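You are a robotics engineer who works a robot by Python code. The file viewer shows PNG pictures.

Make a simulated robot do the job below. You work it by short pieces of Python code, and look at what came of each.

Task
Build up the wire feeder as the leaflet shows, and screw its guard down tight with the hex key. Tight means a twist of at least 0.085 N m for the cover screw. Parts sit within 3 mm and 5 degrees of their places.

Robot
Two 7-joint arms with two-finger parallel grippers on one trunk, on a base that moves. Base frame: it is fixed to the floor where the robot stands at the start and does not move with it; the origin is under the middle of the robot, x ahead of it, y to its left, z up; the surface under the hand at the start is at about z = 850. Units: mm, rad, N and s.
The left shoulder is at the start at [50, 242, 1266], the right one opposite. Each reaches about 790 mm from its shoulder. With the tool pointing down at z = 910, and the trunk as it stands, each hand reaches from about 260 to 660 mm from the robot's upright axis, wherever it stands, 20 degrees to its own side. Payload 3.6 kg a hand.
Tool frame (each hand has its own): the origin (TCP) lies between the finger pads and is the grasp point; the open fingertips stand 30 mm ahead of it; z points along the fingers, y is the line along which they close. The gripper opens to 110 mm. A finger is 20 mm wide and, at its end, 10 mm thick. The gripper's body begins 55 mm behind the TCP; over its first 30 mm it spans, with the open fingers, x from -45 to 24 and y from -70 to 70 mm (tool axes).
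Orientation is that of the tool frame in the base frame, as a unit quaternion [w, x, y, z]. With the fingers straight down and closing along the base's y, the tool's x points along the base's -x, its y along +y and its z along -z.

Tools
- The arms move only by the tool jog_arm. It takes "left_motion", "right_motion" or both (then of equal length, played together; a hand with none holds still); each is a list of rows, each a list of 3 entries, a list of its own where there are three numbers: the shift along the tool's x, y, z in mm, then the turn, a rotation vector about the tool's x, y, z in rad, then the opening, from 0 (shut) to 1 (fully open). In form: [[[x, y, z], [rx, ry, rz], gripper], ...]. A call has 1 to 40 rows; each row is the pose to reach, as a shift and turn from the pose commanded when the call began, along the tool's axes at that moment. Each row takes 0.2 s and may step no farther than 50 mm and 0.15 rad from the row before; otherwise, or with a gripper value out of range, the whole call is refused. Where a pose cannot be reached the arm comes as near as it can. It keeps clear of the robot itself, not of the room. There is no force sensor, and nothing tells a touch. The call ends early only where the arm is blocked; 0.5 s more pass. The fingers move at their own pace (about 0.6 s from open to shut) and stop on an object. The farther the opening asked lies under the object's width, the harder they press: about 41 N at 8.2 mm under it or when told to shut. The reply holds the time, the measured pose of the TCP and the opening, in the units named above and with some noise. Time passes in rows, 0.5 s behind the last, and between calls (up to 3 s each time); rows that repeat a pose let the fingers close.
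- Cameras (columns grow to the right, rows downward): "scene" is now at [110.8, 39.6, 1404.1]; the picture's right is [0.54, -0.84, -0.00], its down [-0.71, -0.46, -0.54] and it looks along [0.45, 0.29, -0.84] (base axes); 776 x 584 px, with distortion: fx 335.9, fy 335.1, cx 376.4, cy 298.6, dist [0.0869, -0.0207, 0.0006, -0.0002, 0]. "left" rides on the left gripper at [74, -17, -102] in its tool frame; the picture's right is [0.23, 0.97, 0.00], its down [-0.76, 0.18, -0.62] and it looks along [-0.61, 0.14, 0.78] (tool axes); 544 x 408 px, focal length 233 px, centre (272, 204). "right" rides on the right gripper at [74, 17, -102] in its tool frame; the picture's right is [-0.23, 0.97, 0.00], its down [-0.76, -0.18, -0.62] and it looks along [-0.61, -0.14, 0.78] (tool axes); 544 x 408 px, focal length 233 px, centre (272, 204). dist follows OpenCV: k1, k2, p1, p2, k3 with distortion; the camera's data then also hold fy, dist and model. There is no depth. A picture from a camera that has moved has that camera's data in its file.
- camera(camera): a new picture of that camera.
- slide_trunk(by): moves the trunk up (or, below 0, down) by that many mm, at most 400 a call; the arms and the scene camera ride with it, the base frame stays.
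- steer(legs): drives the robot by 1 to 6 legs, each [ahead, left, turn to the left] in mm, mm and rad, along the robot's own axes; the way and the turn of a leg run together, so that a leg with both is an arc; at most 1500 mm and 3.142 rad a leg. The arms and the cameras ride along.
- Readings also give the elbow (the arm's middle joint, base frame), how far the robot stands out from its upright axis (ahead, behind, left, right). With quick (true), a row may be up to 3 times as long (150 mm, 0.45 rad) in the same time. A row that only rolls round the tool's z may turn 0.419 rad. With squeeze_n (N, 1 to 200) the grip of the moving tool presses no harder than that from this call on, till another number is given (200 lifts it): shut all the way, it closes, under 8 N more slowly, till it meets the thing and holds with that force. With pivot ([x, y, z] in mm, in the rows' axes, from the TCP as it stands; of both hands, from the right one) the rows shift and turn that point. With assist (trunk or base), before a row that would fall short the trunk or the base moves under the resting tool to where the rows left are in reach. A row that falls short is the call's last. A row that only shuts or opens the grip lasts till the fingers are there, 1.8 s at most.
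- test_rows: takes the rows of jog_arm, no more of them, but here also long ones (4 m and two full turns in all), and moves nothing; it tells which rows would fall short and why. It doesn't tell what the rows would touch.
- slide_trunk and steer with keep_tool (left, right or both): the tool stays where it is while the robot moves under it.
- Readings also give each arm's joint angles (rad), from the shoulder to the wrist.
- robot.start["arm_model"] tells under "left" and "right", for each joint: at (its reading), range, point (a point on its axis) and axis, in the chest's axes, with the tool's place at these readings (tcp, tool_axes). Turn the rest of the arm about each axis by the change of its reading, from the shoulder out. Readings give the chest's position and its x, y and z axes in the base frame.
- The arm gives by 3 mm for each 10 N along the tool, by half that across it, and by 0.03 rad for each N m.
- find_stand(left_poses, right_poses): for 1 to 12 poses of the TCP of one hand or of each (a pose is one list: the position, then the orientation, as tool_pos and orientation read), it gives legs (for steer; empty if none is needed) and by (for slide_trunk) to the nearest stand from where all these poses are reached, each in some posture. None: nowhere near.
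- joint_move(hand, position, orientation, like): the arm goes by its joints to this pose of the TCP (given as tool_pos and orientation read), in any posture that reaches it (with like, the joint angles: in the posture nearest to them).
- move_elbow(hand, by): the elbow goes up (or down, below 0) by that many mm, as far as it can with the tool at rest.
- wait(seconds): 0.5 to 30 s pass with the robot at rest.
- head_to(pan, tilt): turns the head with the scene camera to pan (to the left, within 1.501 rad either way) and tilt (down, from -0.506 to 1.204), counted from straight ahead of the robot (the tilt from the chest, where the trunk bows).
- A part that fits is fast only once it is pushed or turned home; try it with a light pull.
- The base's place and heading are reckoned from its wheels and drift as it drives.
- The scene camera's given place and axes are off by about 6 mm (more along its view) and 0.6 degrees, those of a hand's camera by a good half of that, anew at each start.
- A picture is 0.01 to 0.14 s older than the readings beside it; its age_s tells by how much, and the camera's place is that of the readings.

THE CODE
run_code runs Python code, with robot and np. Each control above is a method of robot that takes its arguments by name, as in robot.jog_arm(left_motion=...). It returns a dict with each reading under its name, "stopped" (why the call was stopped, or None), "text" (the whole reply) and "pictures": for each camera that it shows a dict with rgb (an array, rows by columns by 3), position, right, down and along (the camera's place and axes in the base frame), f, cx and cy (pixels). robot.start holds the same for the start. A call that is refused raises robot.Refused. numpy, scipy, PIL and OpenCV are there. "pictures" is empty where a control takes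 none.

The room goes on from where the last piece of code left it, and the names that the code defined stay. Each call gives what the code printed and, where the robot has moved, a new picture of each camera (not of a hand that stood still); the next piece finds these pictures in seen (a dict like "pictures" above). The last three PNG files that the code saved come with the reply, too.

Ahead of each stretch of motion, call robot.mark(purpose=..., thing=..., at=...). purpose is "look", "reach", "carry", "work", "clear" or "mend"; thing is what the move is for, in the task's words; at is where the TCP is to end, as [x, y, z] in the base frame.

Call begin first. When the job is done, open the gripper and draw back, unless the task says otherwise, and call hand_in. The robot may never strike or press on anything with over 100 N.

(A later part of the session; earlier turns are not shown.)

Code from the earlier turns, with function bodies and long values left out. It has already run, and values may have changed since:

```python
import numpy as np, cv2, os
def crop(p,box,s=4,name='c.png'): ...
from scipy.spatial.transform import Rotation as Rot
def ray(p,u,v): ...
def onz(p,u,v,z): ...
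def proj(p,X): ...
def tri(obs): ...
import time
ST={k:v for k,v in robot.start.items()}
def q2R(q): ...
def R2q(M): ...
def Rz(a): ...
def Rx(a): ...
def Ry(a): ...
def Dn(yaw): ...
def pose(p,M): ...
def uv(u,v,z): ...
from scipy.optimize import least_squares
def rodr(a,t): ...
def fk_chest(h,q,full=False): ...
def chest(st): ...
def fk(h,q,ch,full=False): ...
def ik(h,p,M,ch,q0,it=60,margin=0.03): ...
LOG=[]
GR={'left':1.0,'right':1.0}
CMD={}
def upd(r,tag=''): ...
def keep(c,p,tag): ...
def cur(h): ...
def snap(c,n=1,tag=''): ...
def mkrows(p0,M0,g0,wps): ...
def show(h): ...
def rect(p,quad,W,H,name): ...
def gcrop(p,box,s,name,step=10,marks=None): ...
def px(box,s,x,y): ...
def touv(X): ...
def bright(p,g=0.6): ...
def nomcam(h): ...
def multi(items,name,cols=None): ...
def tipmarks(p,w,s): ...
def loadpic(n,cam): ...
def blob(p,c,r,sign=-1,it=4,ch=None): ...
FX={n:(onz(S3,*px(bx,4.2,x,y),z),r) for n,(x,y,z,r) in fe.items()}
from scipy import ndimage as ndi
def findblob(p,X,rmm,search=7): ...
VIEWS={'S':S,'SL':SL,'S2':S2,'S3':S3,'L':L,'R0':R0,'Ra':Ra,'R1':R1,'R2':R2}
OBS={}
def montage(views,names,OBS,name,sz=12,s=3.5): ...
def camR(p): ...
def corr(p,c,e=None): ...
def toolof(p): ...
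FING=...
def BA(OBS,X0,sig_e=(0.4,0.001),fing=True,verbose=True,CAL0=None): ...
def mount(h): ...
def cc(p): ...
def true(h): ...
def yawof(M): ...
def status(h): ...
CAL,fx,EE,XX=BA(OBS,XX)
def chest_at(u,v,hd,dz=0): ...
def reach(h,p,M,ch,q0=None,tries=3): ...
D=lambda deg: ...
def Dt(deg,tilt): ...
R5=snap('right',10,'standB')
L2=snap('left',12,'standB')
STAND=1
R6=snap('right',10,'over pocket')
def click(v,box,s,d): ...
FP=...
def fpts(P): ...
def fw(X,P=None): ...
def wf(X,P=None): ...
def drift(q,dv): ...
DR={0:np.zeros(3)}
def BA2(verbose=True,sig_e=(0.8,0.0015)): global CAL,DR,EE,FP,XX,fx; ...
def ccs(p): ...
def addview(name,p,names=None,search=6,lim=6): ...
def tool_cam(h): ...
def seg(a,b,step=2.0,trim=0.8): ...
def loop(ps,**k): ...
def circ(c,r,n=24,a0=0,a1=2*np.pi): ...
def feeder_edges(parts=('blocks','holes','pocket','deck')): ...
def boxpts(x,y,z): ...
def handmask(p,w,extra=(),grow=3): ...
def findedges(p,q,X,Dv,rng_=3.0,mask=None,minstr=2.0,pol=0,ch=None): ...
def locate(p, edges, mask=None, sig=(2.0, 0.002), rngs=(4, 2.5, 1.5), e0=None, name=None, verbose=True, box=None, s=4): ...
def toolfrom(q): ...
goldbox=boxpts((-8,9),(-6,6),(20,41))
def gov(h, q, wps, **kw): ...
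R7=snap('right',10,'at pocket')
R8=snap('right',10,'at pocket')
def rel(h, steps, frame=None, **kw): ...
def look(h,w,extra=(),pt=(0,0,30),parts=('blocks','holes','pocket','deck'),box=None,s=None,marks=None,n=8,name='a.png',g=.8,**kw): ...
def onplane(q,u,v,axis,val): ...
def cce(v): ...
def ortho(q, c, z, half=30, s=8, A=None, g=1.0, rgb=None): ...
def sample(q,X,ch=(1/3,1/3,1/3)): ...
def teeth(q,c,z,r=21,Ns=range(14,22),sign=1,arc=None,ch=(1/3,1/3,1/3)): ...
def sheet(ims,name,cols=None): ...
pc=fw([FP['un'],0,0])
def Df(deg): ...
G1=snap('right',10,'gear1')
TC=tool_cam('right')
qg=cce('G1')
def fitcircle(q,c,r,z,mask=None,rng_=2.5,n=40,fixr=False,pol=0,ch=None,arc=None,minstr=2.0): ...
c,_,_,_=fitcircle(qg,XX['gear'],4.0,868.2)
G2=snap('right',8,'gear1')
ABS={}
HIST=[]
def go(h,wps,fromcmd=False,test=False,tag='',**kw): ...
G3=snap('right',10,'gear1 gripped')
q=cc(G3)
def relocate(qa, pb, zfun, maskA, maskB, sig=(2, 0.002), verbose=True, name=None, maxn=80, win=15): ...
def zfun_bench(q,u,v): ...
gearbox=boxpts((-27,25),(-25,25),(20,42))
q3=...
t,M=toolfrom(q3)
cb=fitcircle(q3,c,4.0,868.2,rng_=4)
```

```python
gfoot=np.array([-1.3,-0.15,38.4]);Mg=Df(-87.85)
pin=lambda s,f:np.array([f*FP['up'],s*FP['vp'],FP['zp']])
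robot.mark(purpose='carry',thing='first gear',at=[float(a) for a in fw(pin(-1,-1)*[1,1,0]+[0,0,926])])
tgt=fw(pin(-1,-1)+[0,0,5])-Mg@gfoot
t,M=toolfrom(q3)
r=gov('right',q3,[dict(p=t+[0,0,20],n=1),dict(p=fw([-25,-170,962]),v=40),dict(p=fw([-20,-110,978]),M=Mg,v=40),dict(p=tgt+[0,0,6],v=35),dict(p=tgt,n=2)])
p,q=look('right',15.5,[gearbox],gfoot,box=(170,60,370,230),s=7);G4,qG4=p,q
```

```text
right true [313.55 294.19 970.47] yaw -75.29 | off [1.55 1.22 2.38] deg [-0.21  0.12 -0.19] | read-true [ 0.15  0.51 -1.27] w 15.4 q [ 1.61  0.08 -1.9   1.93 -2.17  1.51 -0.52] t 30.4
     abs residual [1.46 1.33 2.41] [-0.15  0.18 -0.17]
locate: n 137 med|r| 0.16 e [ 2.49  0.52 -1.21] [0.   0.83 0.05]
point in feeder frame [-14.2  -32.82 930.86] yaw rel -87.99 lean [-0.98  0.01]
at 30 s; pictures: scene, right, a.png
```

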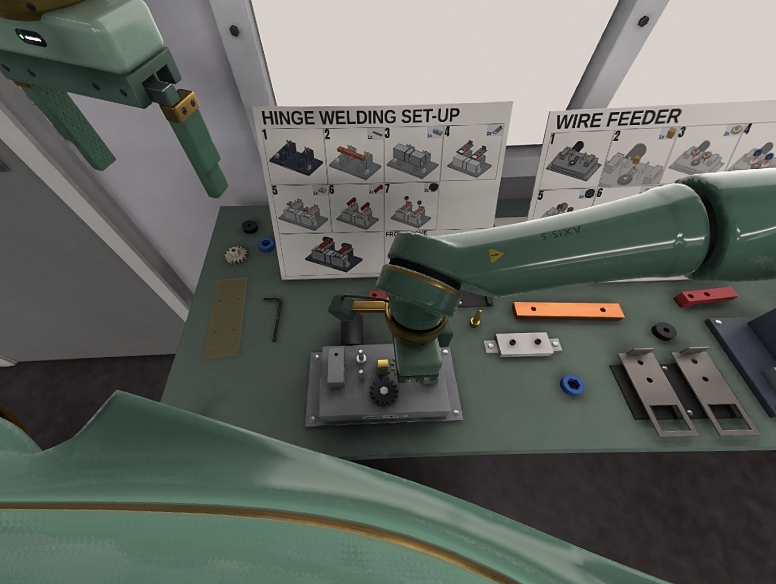

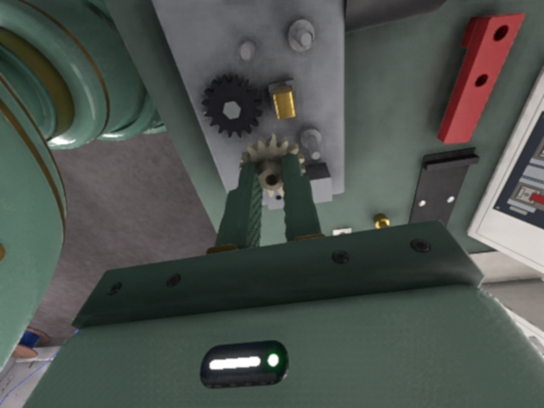

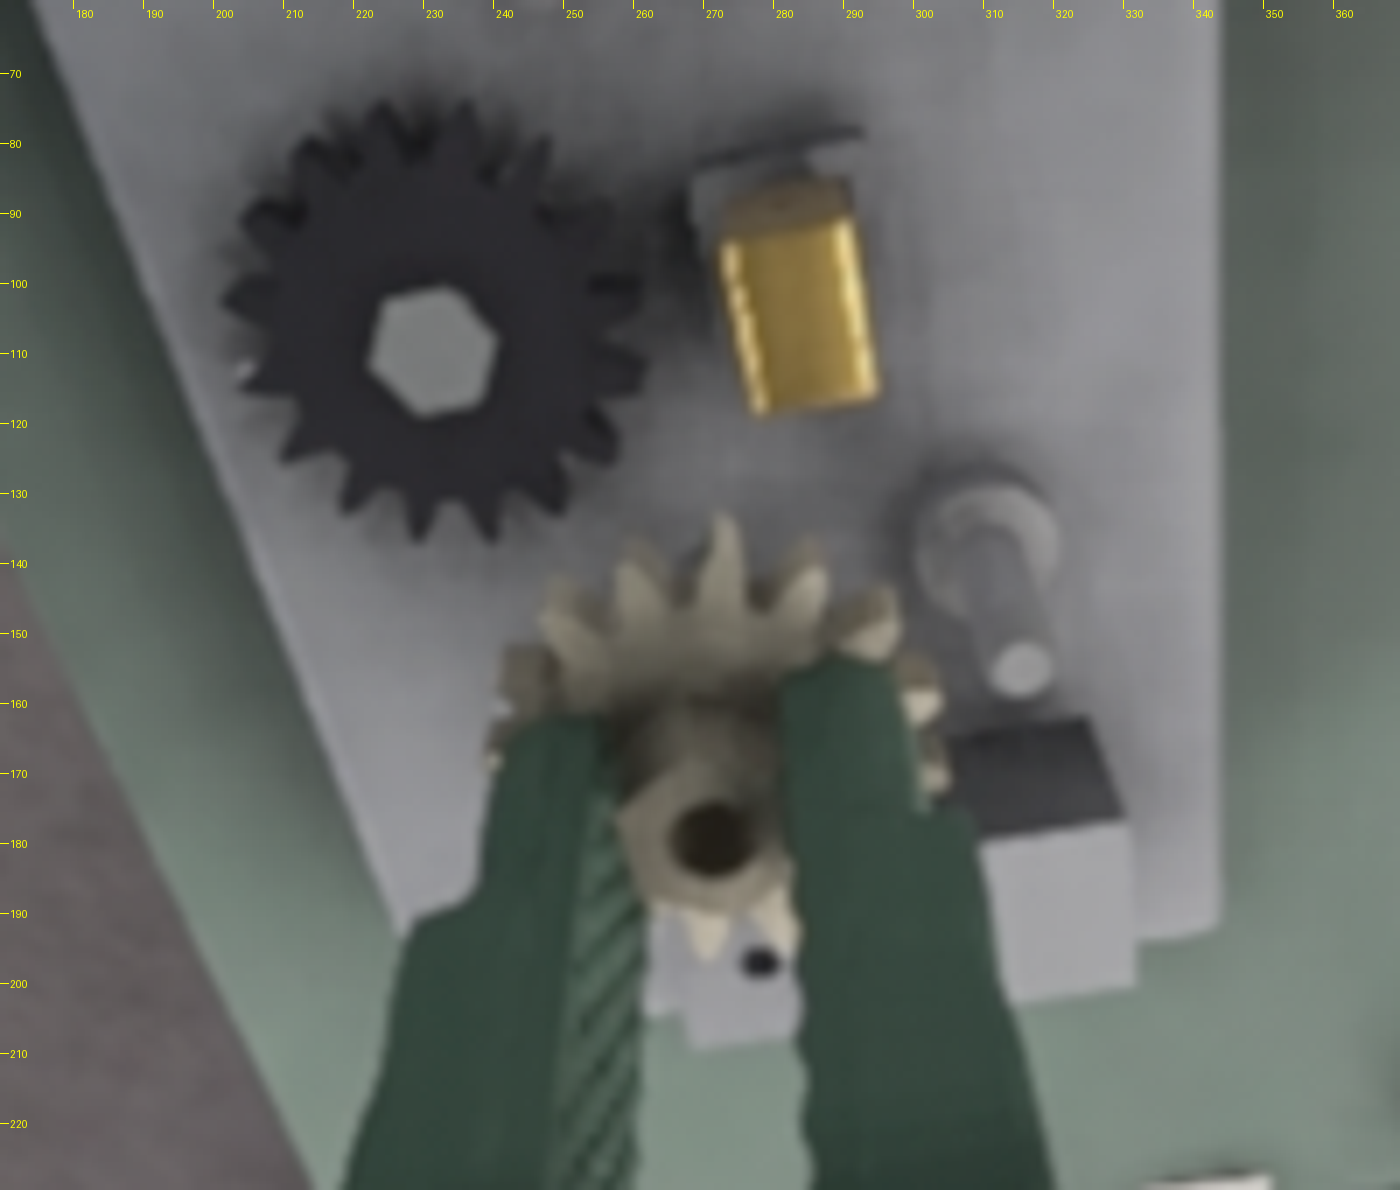

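```python
FP.update(rh=2.45,rp=3.0,rc=8.0,rn=7.5)
def segn(a,b,n,trim=1.0):
    a=np.array(a,float);b=np.array(b,float);L_=np.linalg.norm(b-a);d=(b-a)/L_;s=np.linspace(trim,L_-trim,n)[:,None];return a+d*s,np.tile(d,(n,1))
def circn(c,r,n):
    a=np.linspace(0,2*np.pi,n,endpoint=False);return np.array(c,float)+r*np.c_[np.cos(a),np.sin(a),0*a],np.c_[-np.sin(a),np.cos(a),0*a]
def fedges(P,parts):
    d=fpts(P);E=[]
    for s in 'LR':
        if 'blocks' in parts or 'block'+s in parts:
            c=[d['b'+s+k] for k in('fi','fo','bo','bi')];E+=[segn(c[i],c[(i+1)%4],(8,18)[i%2],1.5) for i in range(4)]
        if 'holes' in parts or 'hole'+s in parts: E.append(circn(d['hole'+s],P['rh'],12))
        for f in 'FB':
            if 'pins' in parts or 'pin'+f+s in parts: E.append(circn(d['pin'+f+s],P['rp'],12))
        if 'collars' in parts or 'col'+s in parts: E.append(circn(d['col'+s],P['rc'],20))
    for k in('po','pi'):
        if 'pocket' in parts:
            c=[d[k+j] for j in('fl','fr','br','bl')];E+=[segn(c[i],c[(i+1)%4],(9,7)[i%2],1.) for i in range(4)]
    if 'deck' in parts: E+=[segn(d['dFL'],d['dFR'],40,3),segn(d['dBL'],d['dBR'],40,3)]
    if 'deckends' in parts: E+=[segn(d['dFL'],d['dBL'],20,3),segn(d['dFR'],d['dBR'],20,3)]
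    if 'nut' in parts:
        c=[np.array(d['nut'])+P['rn']*np.array([np.cos(a),np.sin(a),0]) for a in np.arange(6)*np.pi/3+P.get('an',0)];E+=[segn(c[i],c[(i+1)%6],4,1.2) for i in range(6)]
    return np.concatenate([a for a,b in E]),np.concatenate([b for a,b in E])
def feeder_edges(parts=('blocks','holes','deck','deckends','nut','pins')):
    return list(zip(*fedges(FP,parts)))
EOBS={}
def addedges(name,p,parts,mask=None,q=None):
    p.setdefault('stand',STAND);VIEWS[name]=p
    q=q or locate(p,feeder_edges(parts),mask,verbose=False,sig=(2,0.0007))
    X,Dv=fedges(FP,parts);f=findedges(p,q,fw(X),Dv@Rz(FP['a']).T,1.6,mask,minstr=2.5)
    EOBS[name]=(parts,np.array([a[0] for a in f]),np.array([a[1] for a in f]),np.array([a[2] for a in f]),np.clip(np.array([a[3] for a in f])/8,0.3,1))
def BA2(verbose=True,sig_e=(0.8,0.001),nf=15):
    global CAL,XX,EE,FP,DR,fx,TC
    fk_=list(FP);fn=set(fpts(FP));FP0=dict(FP)
    names=sorted({n for v,n in OBS if n not in fn and sum(1 for vv,nn in OBS if nn==n)>1});views=sorted({v for v,n in OBS}|set(EOBS));cams=['scene','left','right']
    stands=sorted({VIEWS[v]['stand'] for v in views}-{STAND})
    o=np.cumsum([0,18,2,6*len(views),3*len(names),len(fk_),3*len(stands)])
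    def unpack(x):
        P=dict(zip(fk_,x[o[4]:o[5]]));X={n:x[o[3]+3*i:o[3]+3+3*i] for i,n in enumerate(names)};d=fpts(P);X.update(zip(d,fw(list(d.values()),P)))
        Dd={s:x[o[5]+3*i:o[5]+3*i+3] for i,s in enumerate(stands)};Dd[STAND]=np.zeros(3)
        return {c:x[6*i:6*i+6] for i,c in enumerate(cams)},x[18:20],{v:x[20+6*i:26+6*i] for i,v in enumerate(views)},X,P,Dd
    byv={v:[n for vv,n in OBS if vv==v and (n in names or n in fn)] for v in views}
    wt={v:np.array([0.25 if n in FX else 0.5 for n in byv[v]])[:,None] for v in views}
    cache={};qc={}
    def ed(P,parts):
        k=(parts,tuple(P.values()))
        if k not in cache: cache[k]=fw(fedges(P,parts)[0],P)
        return cache[k]
    def res(x):
        C,f,E,X,P,Dd=unpack(x);r=[]
        for v in views:
            p=VIEWS[v];k=(v,tuple(C[p['cam']]),tuple(E[v]),tuple(Dd[p['stand']]))
            if k not in qc: qc[k]=drift(corr(p,C[p['cam']],E[v]),Dd[p['stand']])
            q=qc[k]
            if byv[v]: r.append(((proj(q,[X[n] for n in byv[v]])-[OBS[v,n] for n in byv[v]])/wt[v]).ravel())
            if v in EOBS:
                parts,I,U,N,w=EOBS[v];r.append(((proj(q,ed(P,parts)[I])-U)*N).sum(1)*w/0.5)
            r.append(E[v]/np.r_[[sig_e[0]]*3,[sig_e[1]]*3])
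        for c in cams: r.append(C[c]/(np.r_[[4,4,6],[.008]*3] if c=='scene' else np.r_[[2.5]*3,[.005]*3]))
        r.append([(f[0]-9.1)/.4,(f[1]-0)/0.5]);r.append([(P[k]-FP0[k])/20 for k in fk_])
        for h in FING:
            for p,w,a,b in FING[h]:
                t,M=toolof(p);q=corr(p,C[h]);r.append(((proj(q,[t+M@[f[0],-w/2-f[1],30],t+M@[f[0],w/2+f[1],30]])-[a,b])/0.5).ravel())
        return np.concatenate(r)
    x0=np.r_[np.concatenate([CAL[c] for c in cams]),fx,np.concatenate([EE.get(v,np.zeros(6)) for v in views]),np.concatenate([XX[n] for n in names]),[FP[k] for k in fk_],np.concatenate([DR.get(s,np.zeros(3)) for s in stands])]
    s=least_squares(res,x0,loss='soft_l1',f_scale=1,x_scale='jac',max_nfev=nf);CAL,fx,EE,X,FP,DR=unpack(s.x);XX.update(X);TC=tool_cam('right')
    sd=np.sqrt(np.diag(np.linalg.pinv(s.jac.T@s.jac)))
    if verbose:
        for i,c in enumerate(cams): print(c,CAL[c][:3],np.degrees(CAL[c][3:]),'sd',sd[6*i:6*i+3],np.degrees(sd[6*i+3:6*i+6]))
        print('finger',fx,'cost',s.cost,len(s.fun),'drift',DR)
        print({k:round(float(FP[k]),2) for k in fk_},np.degrees(FP['a']))
        for v in views:
            if VIEWS[v]['stand']==STAND: print(v,EE[v][:3],np.degrees(EE[v][3:]))
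ALL=('blocks','holes','deck','deckends','nut','pins','collars')
P9=[p for p in LOG if p['tag']=='look'][2]
for it in range(2):
    addedges('R5',R5,ALL+('pocket',),handmask(R5,11,[goldbox]));addedges('R6',R6,ALL+('pocket',),handmask(R6,11,[goldbox]));addedges('R7',R7,ALL,handmask(R7,11,[goldbox]));addedges('R8',R8,ALL,handmask(R8,11,[goldbox]))
    addedges('P9',P9,ALL,handmask(P9,30));addedges('G4',G4,ALL,handmask(G4,15.5,[gearbox]))
    for v in ['S4','S','S2','L','L2']: addedges(v,VIEWS[v],('blocks','holes','deck','deckends','nut'),q=cce(v))
    t0=time.time();BA2(it==1);print(time.time()-t0)
qG4=locate(G4,feeder_edges(ALL),handmask(G4,15.5,[gearbox]),name='a.png',box=(130,0,370,220),s=6,sig=(2,.001));t,M=toolfrom(qG4);print(wf(t+M@gfoot))
```

```text
6.130290985107422
scene [ 3.63  4.87 -5.16] [0.39 0.38 0.07] sd [0.8  0.97 0.86] [0.08 0.07 0.07]
left [-1.15  0.7   0.2 ] [ 0.17 -0.07 -0.04] sd [0.36 0.52 0.76] [0.12 0.09 0.08]
right [ 0.53 -0.36 -3.62] [-0.05  0.03 -0.11] sd [0.24 0.39 0.78] [0.05 0.07 0.08]
finger [9.06 0.66] cost 467.7906102977281 3164 drift {0: array([ 0.08, -3.07, -0.  ]), 1: array([0., 0., 0.])}
{'x': 320.79, 'y': 328.5, 'a': 0.22, 'zd': 887.15, 'zb': 914.63, 'vi': 60.87, 'vo': 85.15, 'ub': 28.17, 'uh': 17.11, 'vh': 73.02, 'up': 16.52, 'vp': 34.04, 'zp': 925.21, 'zk': 897.46, 'pou': 9.17, 'pov': 11.17, 'piu': 6.36, 'piv': 8.34, 'un': -38.49, 'zn': 898.71, 'zc': 896.75, 'df': -69.9, 'db': 44.98, 'dv': 99.73, 'rh': 2.52, 'rp': 2.75, 'rc': 8.06, 'rn': 6.96} 12.696756496892482
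G1 [-0.01 -0.05 -0.21] [0.   0.01 0.  ]
G4 [-0.23  0.65  0.04] [ 0.04 -0.03  0.05]
L2 [ 0.16 -1.26 -0.88] [ 0.01  0.04 -0.01]
P9 [-0.39  0.28  0.08] [ 0.    0.01 -0.04]
R5 [ 0.03 -0.1   0.81] [ 0.   -0.06 -0.01]
R6 [0.37 0.76 0.01] [-0.02  0.01 -0.04]
R7 [ 0.1  -0.36 -0.26] [0.   0.03 0.02]
R8 [0.09 0.42 0.17] [ 0.04 -0.01  0.  ]
S4 [-0.13 -0.73  0.46] [ 0.04 -0.01  0.02]
4.538082599639893
locate: n 152 med|r| 0.10 e [-0.24  0.69  0.02] [ 0.03 -0.03  0.05]
[-14.75 -32.54 932.05]
at 30 s; pictures: a.png
```

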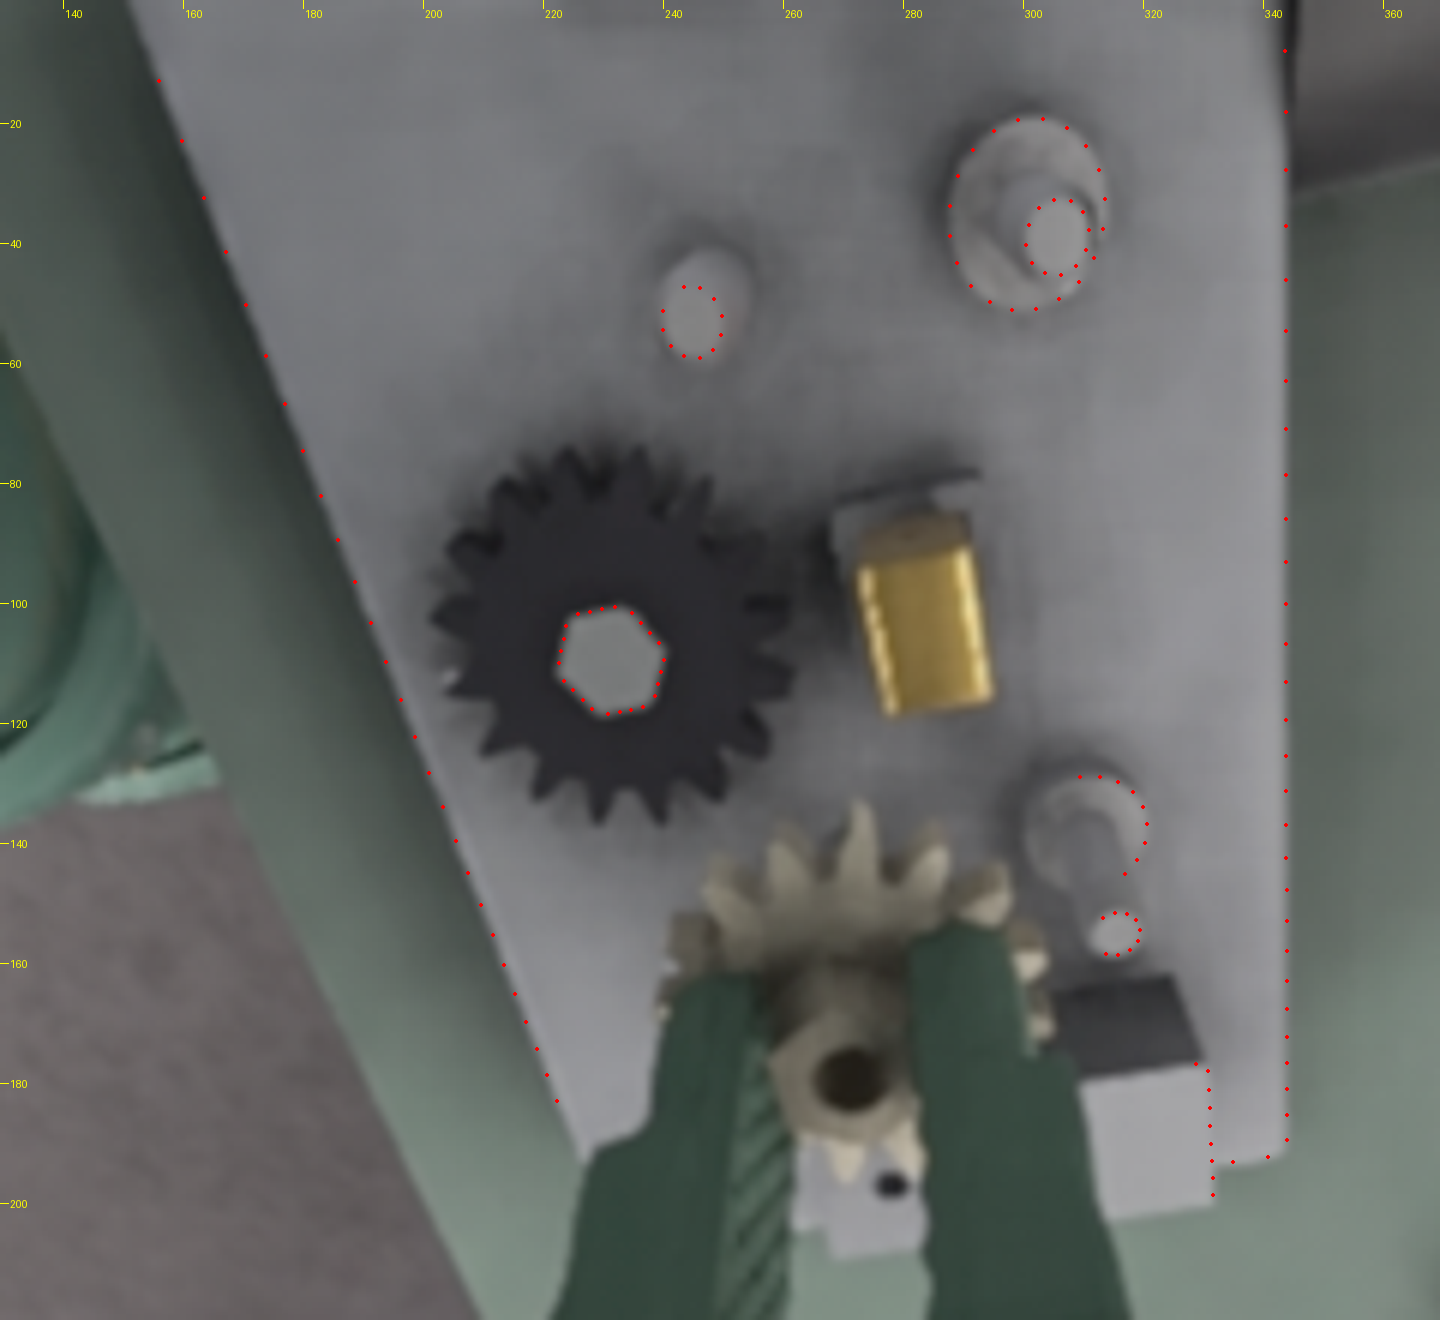

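```python
def look(h,w,extra=(),pt=(0,0,30),parts=None,box=None,s=None,marks=None,n=8,name='a.png',g=.8,**kw):
    p=snap(h,n,'look');kw.setdefault('sig',(2,.001));q=locate(p,feeder_edges(parts or PARTS),handmask(p,w,extra),**kw);t,M=toolfrom(q)
    print('point in feeder frame',wf(t+M@np.array(pt,float)),'yaw rel %.2f'%(yawof(M)-np.degrees(FP['a'])),'lean',np.degrees(Rz(-FP['a'])@M[:,2])[:2])
    if box: gcrop(bright(p,g),box,s or 1200//(box[2]-box[0]),name,marks=None if marks is None else proj(q,fw(marks)))
    return p,q
PARTS=ALL
def incam(p):
    q=tool_cam(p['cam']);q['rgb']=p['rgb'];q['cam']=p['cam'];return q
qg=cce('G1');q3=relocate(qg,G3,zfun_bench,handmask(G1,30,[boxpts((-27,27),(-27,27),(45,70))]),handmask(G3,15.5,[gearbox]));t,M=toolfrom(q3);print(XX['gear'],t)
zt=t[2]-XX['gear'][2];cb=fitcircle(incam(G4),(-1.3,0),4.0,zt);print(cb)
gfoot=cb[0]+[0,0,18]
Mg=Df(-87.85);tgt=fw(pin(-1,-1)+[0,0,2])-Mg@gfoot
r=gov('right',qG4,[dict(p=tgt,M=Mg,n=2)])
p,q=look('right',15.5,[gearbox],gfoot)
```

```text
relocate n 24 med 0.38 [ 0.11 -0.33 -0.97] [0.06 0.04 0.08]
[333.01 119.72 868.49] [332.39 120.32 888.75]
(array([-1.26, -0.22, 20.26]), np.float64(3.993958287906951), 40, 0.033251604212130914)
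right true [312.22 293.02 964.7 ] yaw -75.24 | off [ 0.18  0.08 -0.77] deg [-0.08  0.17 -0.08] | read-true [ 0.48 -0.42 -0.4 ] w 15.4 q [ 1.6   0.09 -1.91  1.93 -2.18  1.51 -0.51] t 31.0
     abs residual [1.5  2.15 1.63] [-0.2   0.33 -0.2 ]
locate: n 156 med|r| 0.08 e [-0.41 -0.02  0.61] [ 0.01 -0.01 -0.01]
point in feeder frame [-16.85 -33.93 927.03] yaw rel -87.94 lean [-0.17 -0.03]
at 31 s; pictures: scene, right
```

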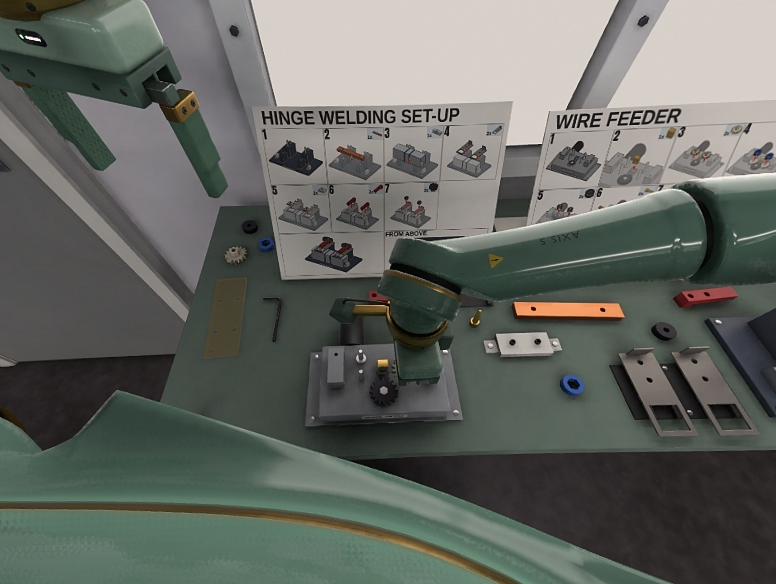

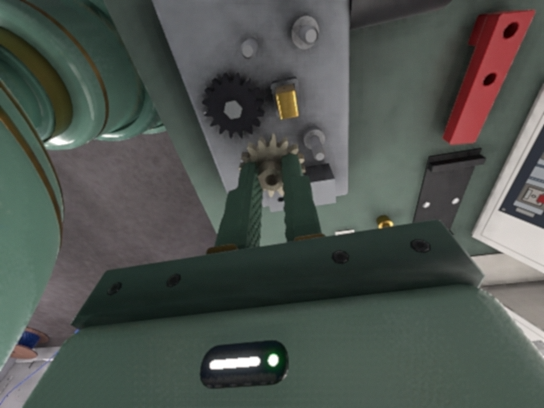

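```python
robot.mark(purpose='carry',thing='first gear',at=[float(a) for a in fw(pin(-1,-1)*[1,1,0]+[0,0,926])])
r=rel('right',[dict(d=(0.25,-0.1,-7),n=2)])
p,q=look('right',15.5,[gearbox],gfoot);t,M=toolfrom(q);f_=wf(t+M@gfoot)
if f_[2]<922:
    r=rel('right',[dict(d=(-16.5-f_[0],-34-f_[1],898-f_[2]),n=3)])
    p,q=look('right',15.5,[gearbox],gfoot,box=(190,90,340,220),s=9)
```

```text
right true [311.72 292.79 957.47] yaw -75.28 | off [-0.59 -0.11 -1.  ] deg [ 0.02  0.2  -0.13] | read-true [ 0.88  0.01 -0.17] w 15.4 q [ 1.59  0.09 -1.92  1.92 -2.19  1.49 -0.51] t 31.7
     abs residual [0.71 1.95 1.4 ] [-0.1   0.35 -0.25]
locate: n 155 med|r| 0.10 e [ 0.4  -0.4   0.73] [ 0.02 -0.01  0.02]
point in feeder frame [-16.64 -34.52 919.92] yaw rel -87.96 lean [-0.18  0.07]
right true [313.07 292.21 936.1 ] yaw -75.29 | off [ 0.74 -1.22 -0.44] deg [-0.08  0.16 -0.14] | read-true [-0.87  0.69 -0.  ] w 15.4 q [ 1.55  0.07 -1.96  1.88 -2.22  1.47 -0.5 ] t 32.8
     abs residual [1.98 0.78 1.95] [-0.2   0.31 -0.26]
locate: n 150 med|r| 0.12 e [-0.7   0.99  0.84] [ 0.02 -0.02  0.  ]
point in feeder frame [-16.2  -33.84 898.65] yaw rel -87.99 lean [-0.15 -0.03]
at 33 s; pictures: scene, right, a.png
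```

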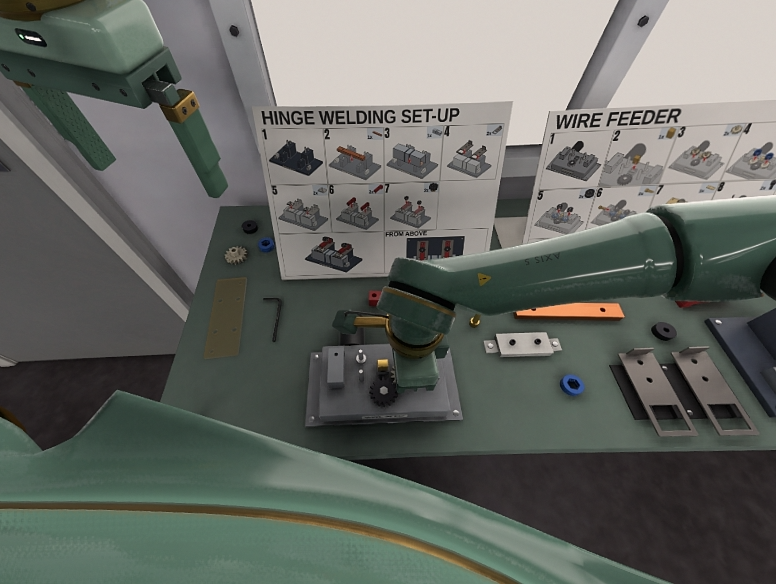

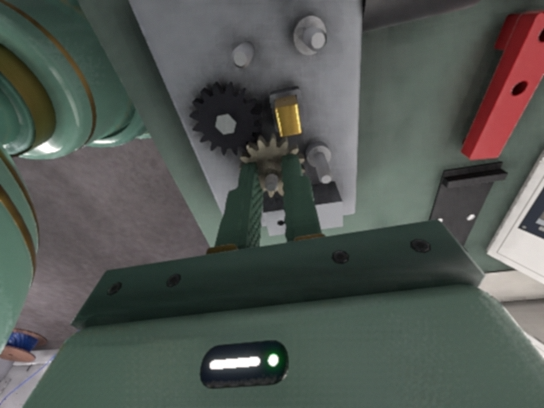

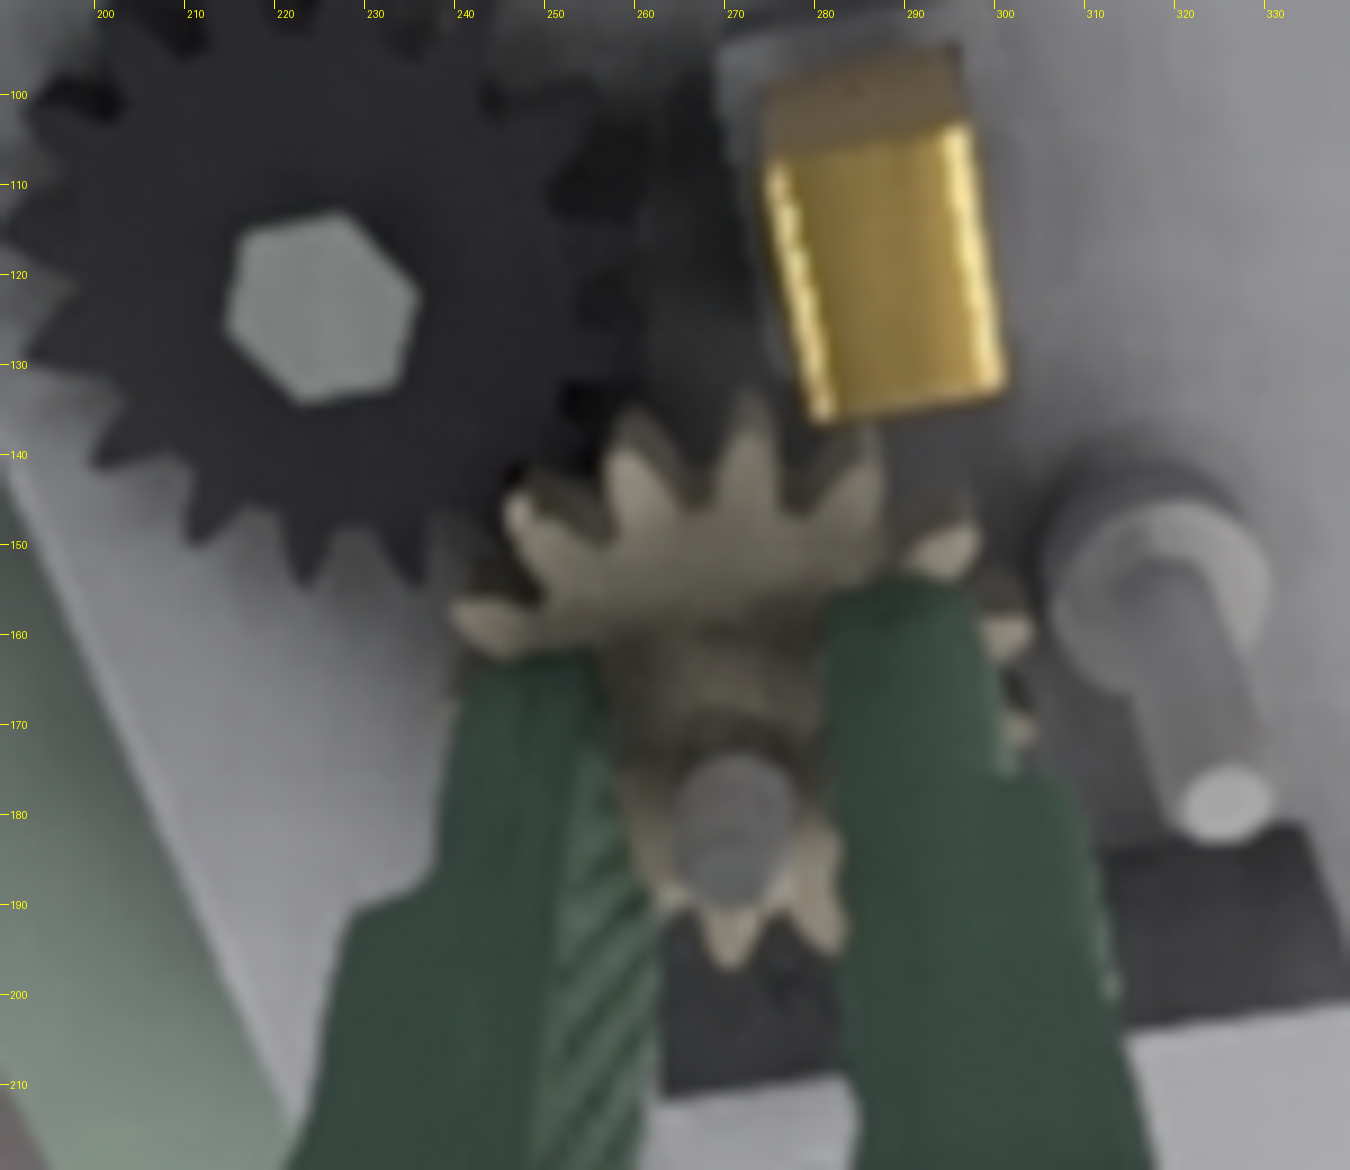

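```python
r=rel('right',[dict(d=(-0.2,-0.1,-11.5),n=3)])
p,q=look('right',15.5,[gearbox],gfoot,box=(190,90,340,220),s=9)
```

```text
right true [312.8  291.61 927.84] yaw -75.31 | off [ 0.64 -1.69  2.79] deg [-0.03  0.07 -0.16] | read-true [-0.6   1.19  0.26] w 15.4 q [ 1.53  0.07 -1.97  1.87 -2.23  1.45 -0.5 ] t 33.7
     abs residual [1.85 0.29 5.19] [-0.15  0.22 -0.28]
locate: n 147 med|r| 0.10 e [-0.67  1.1   1.47] [ 0.02 -0.05  0.  ]
point in feeder frame [-16.41 -34.28 891.03] yaw rel -88.00 lean [-0.02 -0.01]
at 34 s; pictures: scene, right, a.png
```

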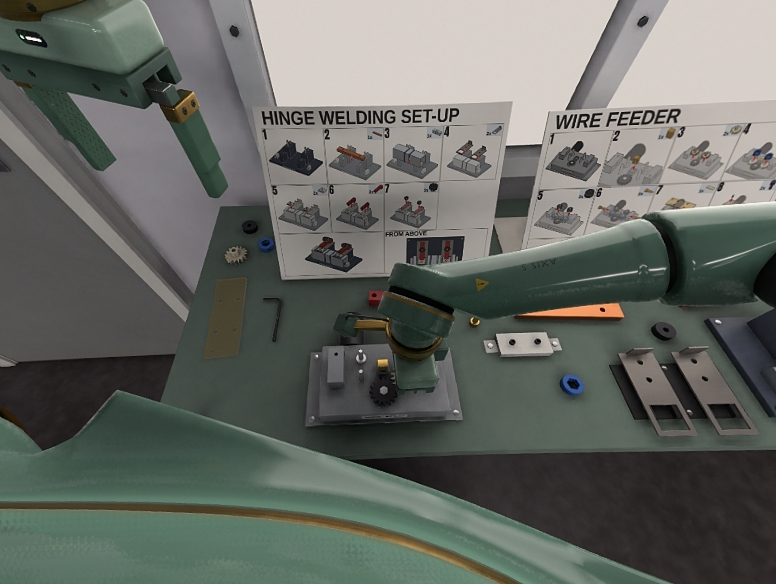

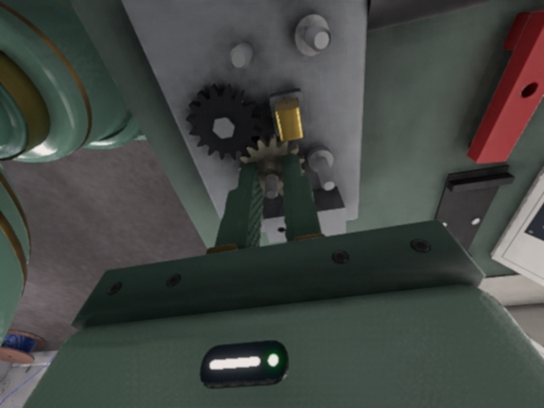

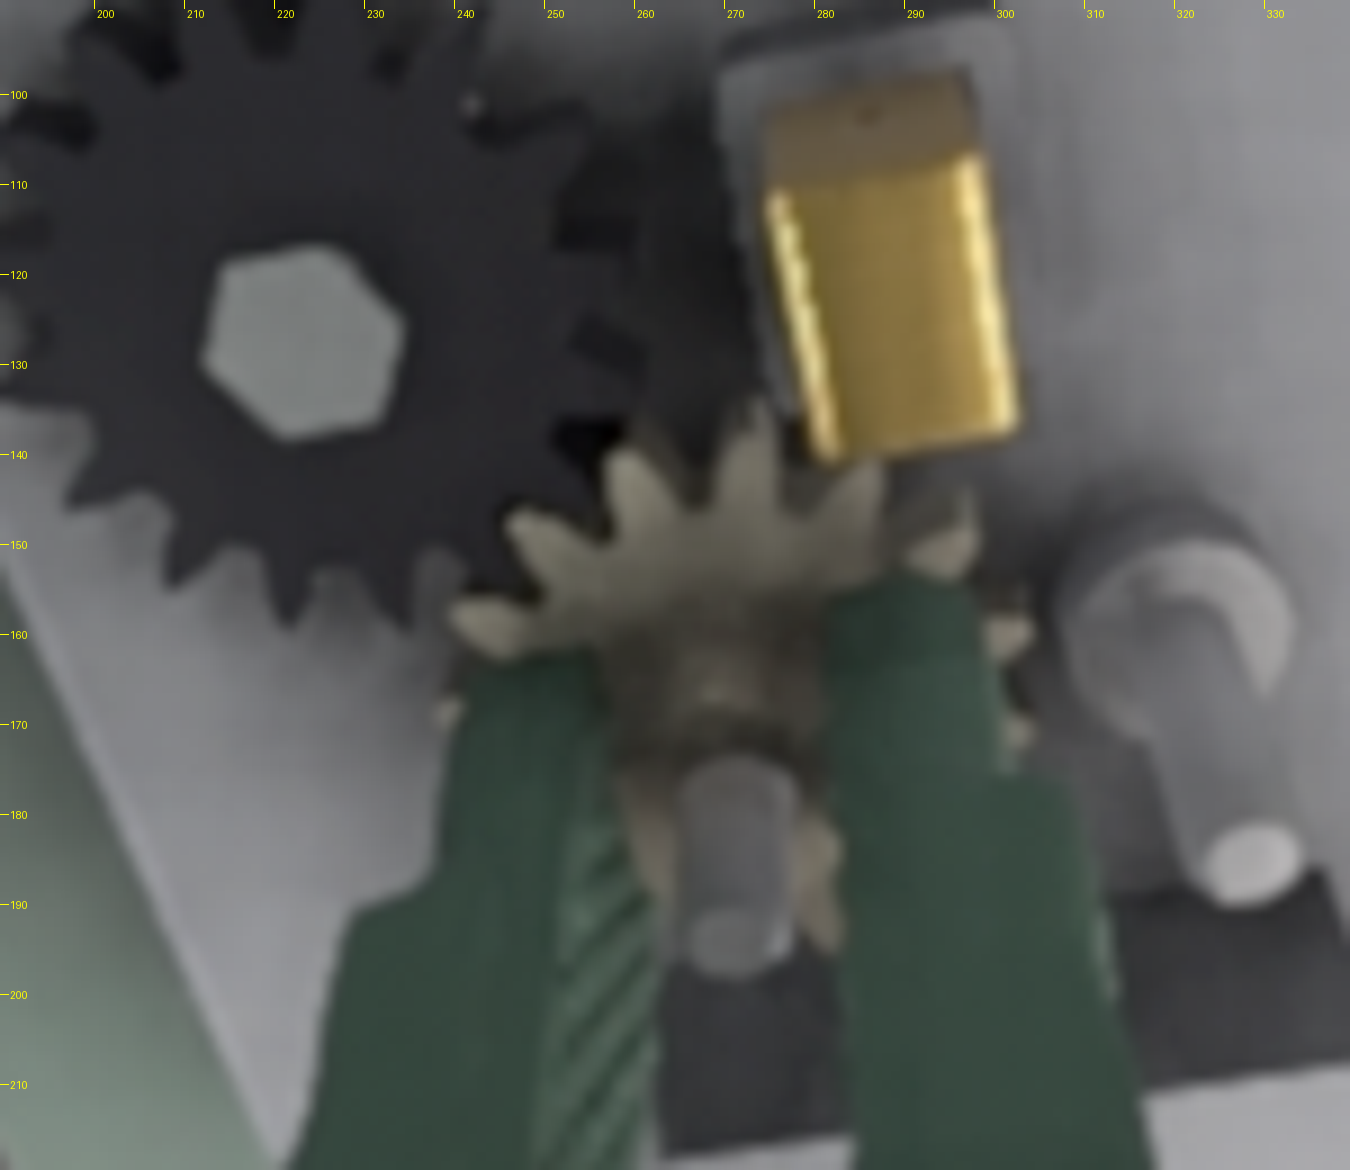

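```python
q4=cce('S4');ql=cce('L2')
gcrop(bright(L2,.8),(270,140,340,210),12,'b.png')
bS=(190,205)
g2=onz(q4,*px(bS,7,303,317),868.5);b2_=onz(q4,*px(bS,7,528,266),860.5);k2=onz(q4,*px(bS,7,413,142),860.5);print(touv(g2),touv(b2_),touv(k2))
print(teeth(q4,g2,856.5,Ns=[16],r=20.5),teeth(ql,g2,856.5,Ns=[16],r=20.5))
sheet([ortho(q4,g2,868.5),ortho(ql,g2,868.5),ortho(q4,b2_,860.5,g=.7),ortho(ql,b2_,860.5,g=.7),ortho(cce('R2'),XX['blue'],860,g=.7),ortho(cce('R4'),XX['blue'],860,g=.7)],'a.png',3)
print(touv(XX['blue']),touv(XX['blk']))
print([touv(onz(q4,*px(bS,7,640,525),850.5))],touv(onz(q4,251,106,1100)),tri([(q4,251,106),(cce('S3'),150,72)]))
```

```text
[671.71 542.11 868.5 ] [697.39 482.24 860.5 ] [751.9  524.61 860.5 ]
{16: (np.float64(10.6), np.float64(1.49))} {16: (np.float64(0.3), np.float64(-0.41))}
[359.5  -65.01 860.06] [ 451.9  -259.96  860.41]
[array([603.5 , 441.39, 850.5 ])] [ 779.44  447.18 1100.  ] (array([ 672.65,  619.62, 1089.13]), [2.6, 2.6])
at 34 s; pictures: b.png, a.png
```

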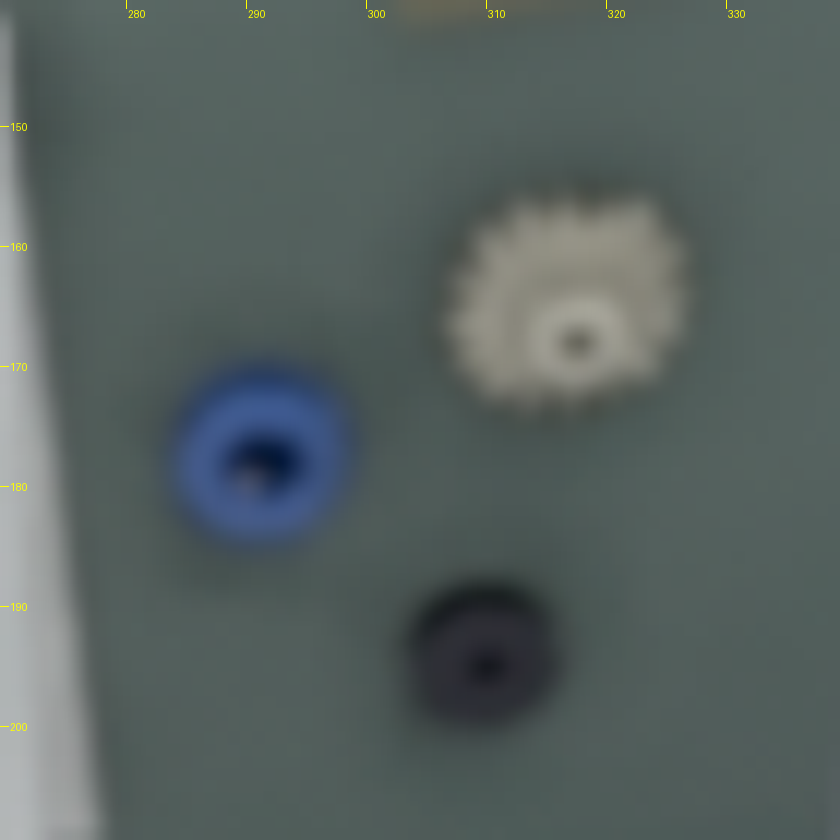

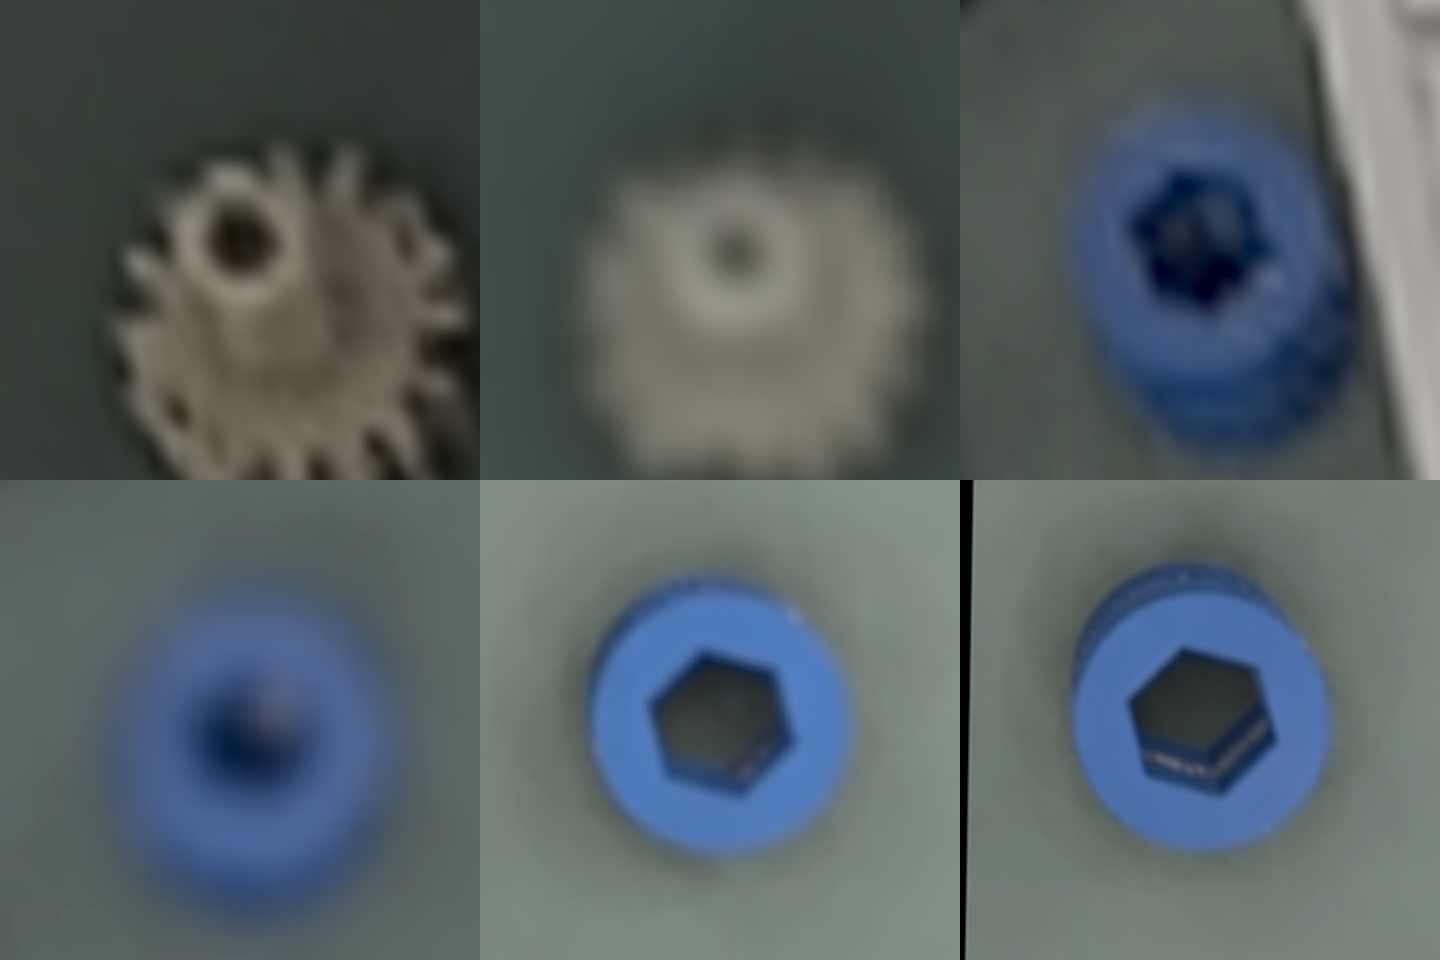

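```python
def go2(wl,wr,fl=False,fr=False,test=False,**kw):
    R_={}
    for h,w,f in(('left',wl,fl),('right',wr,fr)):
        p0,M0=CMD[h] if f else true(h);R_[h]=mkrows(p0,M0,GR[h],w)
    n=max(len(R_[h][0]) for h in R_);a={h+'_motion':R_[h][0]+[R_[h][0][-1]]*(n-len(R_[h][0])) for h in R_}
    if test: r=robot.test_rows(**a);print([len(R_[h][0]) for h in R_],r['text']);return r
    for h in R_:
        if h not in ABS: ABS[h]=true(h)
    r=robot.jog_arm(**a,**kw);upd(r)
    for h in R_:
        rows,(p,M,g)=R_[h];CMD[h]=(p,M);GR[h]=g;a_,A=ABS[h];ABS[h]=(a_+A@rows[-1][0],A@Rot.from_rotvec(rows[-1][1]).as_matrix())
        t,Mt=status(h);print('     abs residual',t-ABS[h][0]);HIST.append(dict(h=h,abs=ABS[h],true=(t,Mt),read=cur(h),q=np.array(ST[h+'_joint angles']),ch=chest(ST),step=np.linalg.norm(rows[-1][0]),t=ST['clock']))
    return r
robot.mark(purpose='clear',thing='first gear',at=[float(a) for a in fw([-16.5,-34,975])])
r=rel('right',[dict(d=(0,0,3),g=0.14,n=1),dict(d=(0,0,3.5),g=0.23,n=1),dict(d=(0,0,5),g=0.24,n=1),dict(d=(0,0,50),n=2)])
p,q=look('right',26,box=(170,60,370,230),s=7);PG1,qG1=p,q
gp=fw([-16.5,-34,0]);print(teeth(q,gp,896.8,Ns=[16],r=20.5,arc=(90,60)),teeth(q,pc,896.8,Ns=[16],r=20.5,sign=-1))
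b1=XX['blue']
wl=[dict(p=uv(560,545,1120),M=Df(-25),g=0.6,v=35),dict(p=[g2[0],g2[1],975],M=Df(-50),g=0.27,v=40),dict(p=[g2[0],g2[1],935],n=2)]
wr=[dict(p=fw([-20,-130,980]),v=40),dict(p=[b1[0],b1[1],945],M=Df(-77),g=0.42,v=40),dict(p=[b1[0],b1[1],912],n=2)]
go2(wl,wr,test=True)
```

```text
right true [311.06 292.67 975.06] yaw -75.29 | off [-1.1  -0.62  0.02] deg [-0.05  0.06 -0.13] | read-true [ 1.44 -0.67 -0.66] w 25.9 q [ 1.62  0.09 -1.9   1.94 -2.16  1.51 -0.51] t 35.3
     abs residual [0.24 1.46 2.41] [-0.17  0.21 -0.25]
locate: n 199 med|r| 0.11 e [ 0.54  0.12 -0.18] [ 0.02 -0.06  0.02]
point in feeder frame [-16.67 -32.83 944.86] yaw rel -87.96 lean [-0.   -0.03]
{16: (np.float64(29.6), np.float64(8.63))} {16: (np.float64(4.5), np.float64(-0.17))}
[12, 10] every row is in reach
at 35 s; pictures: scene, right, a.png
```

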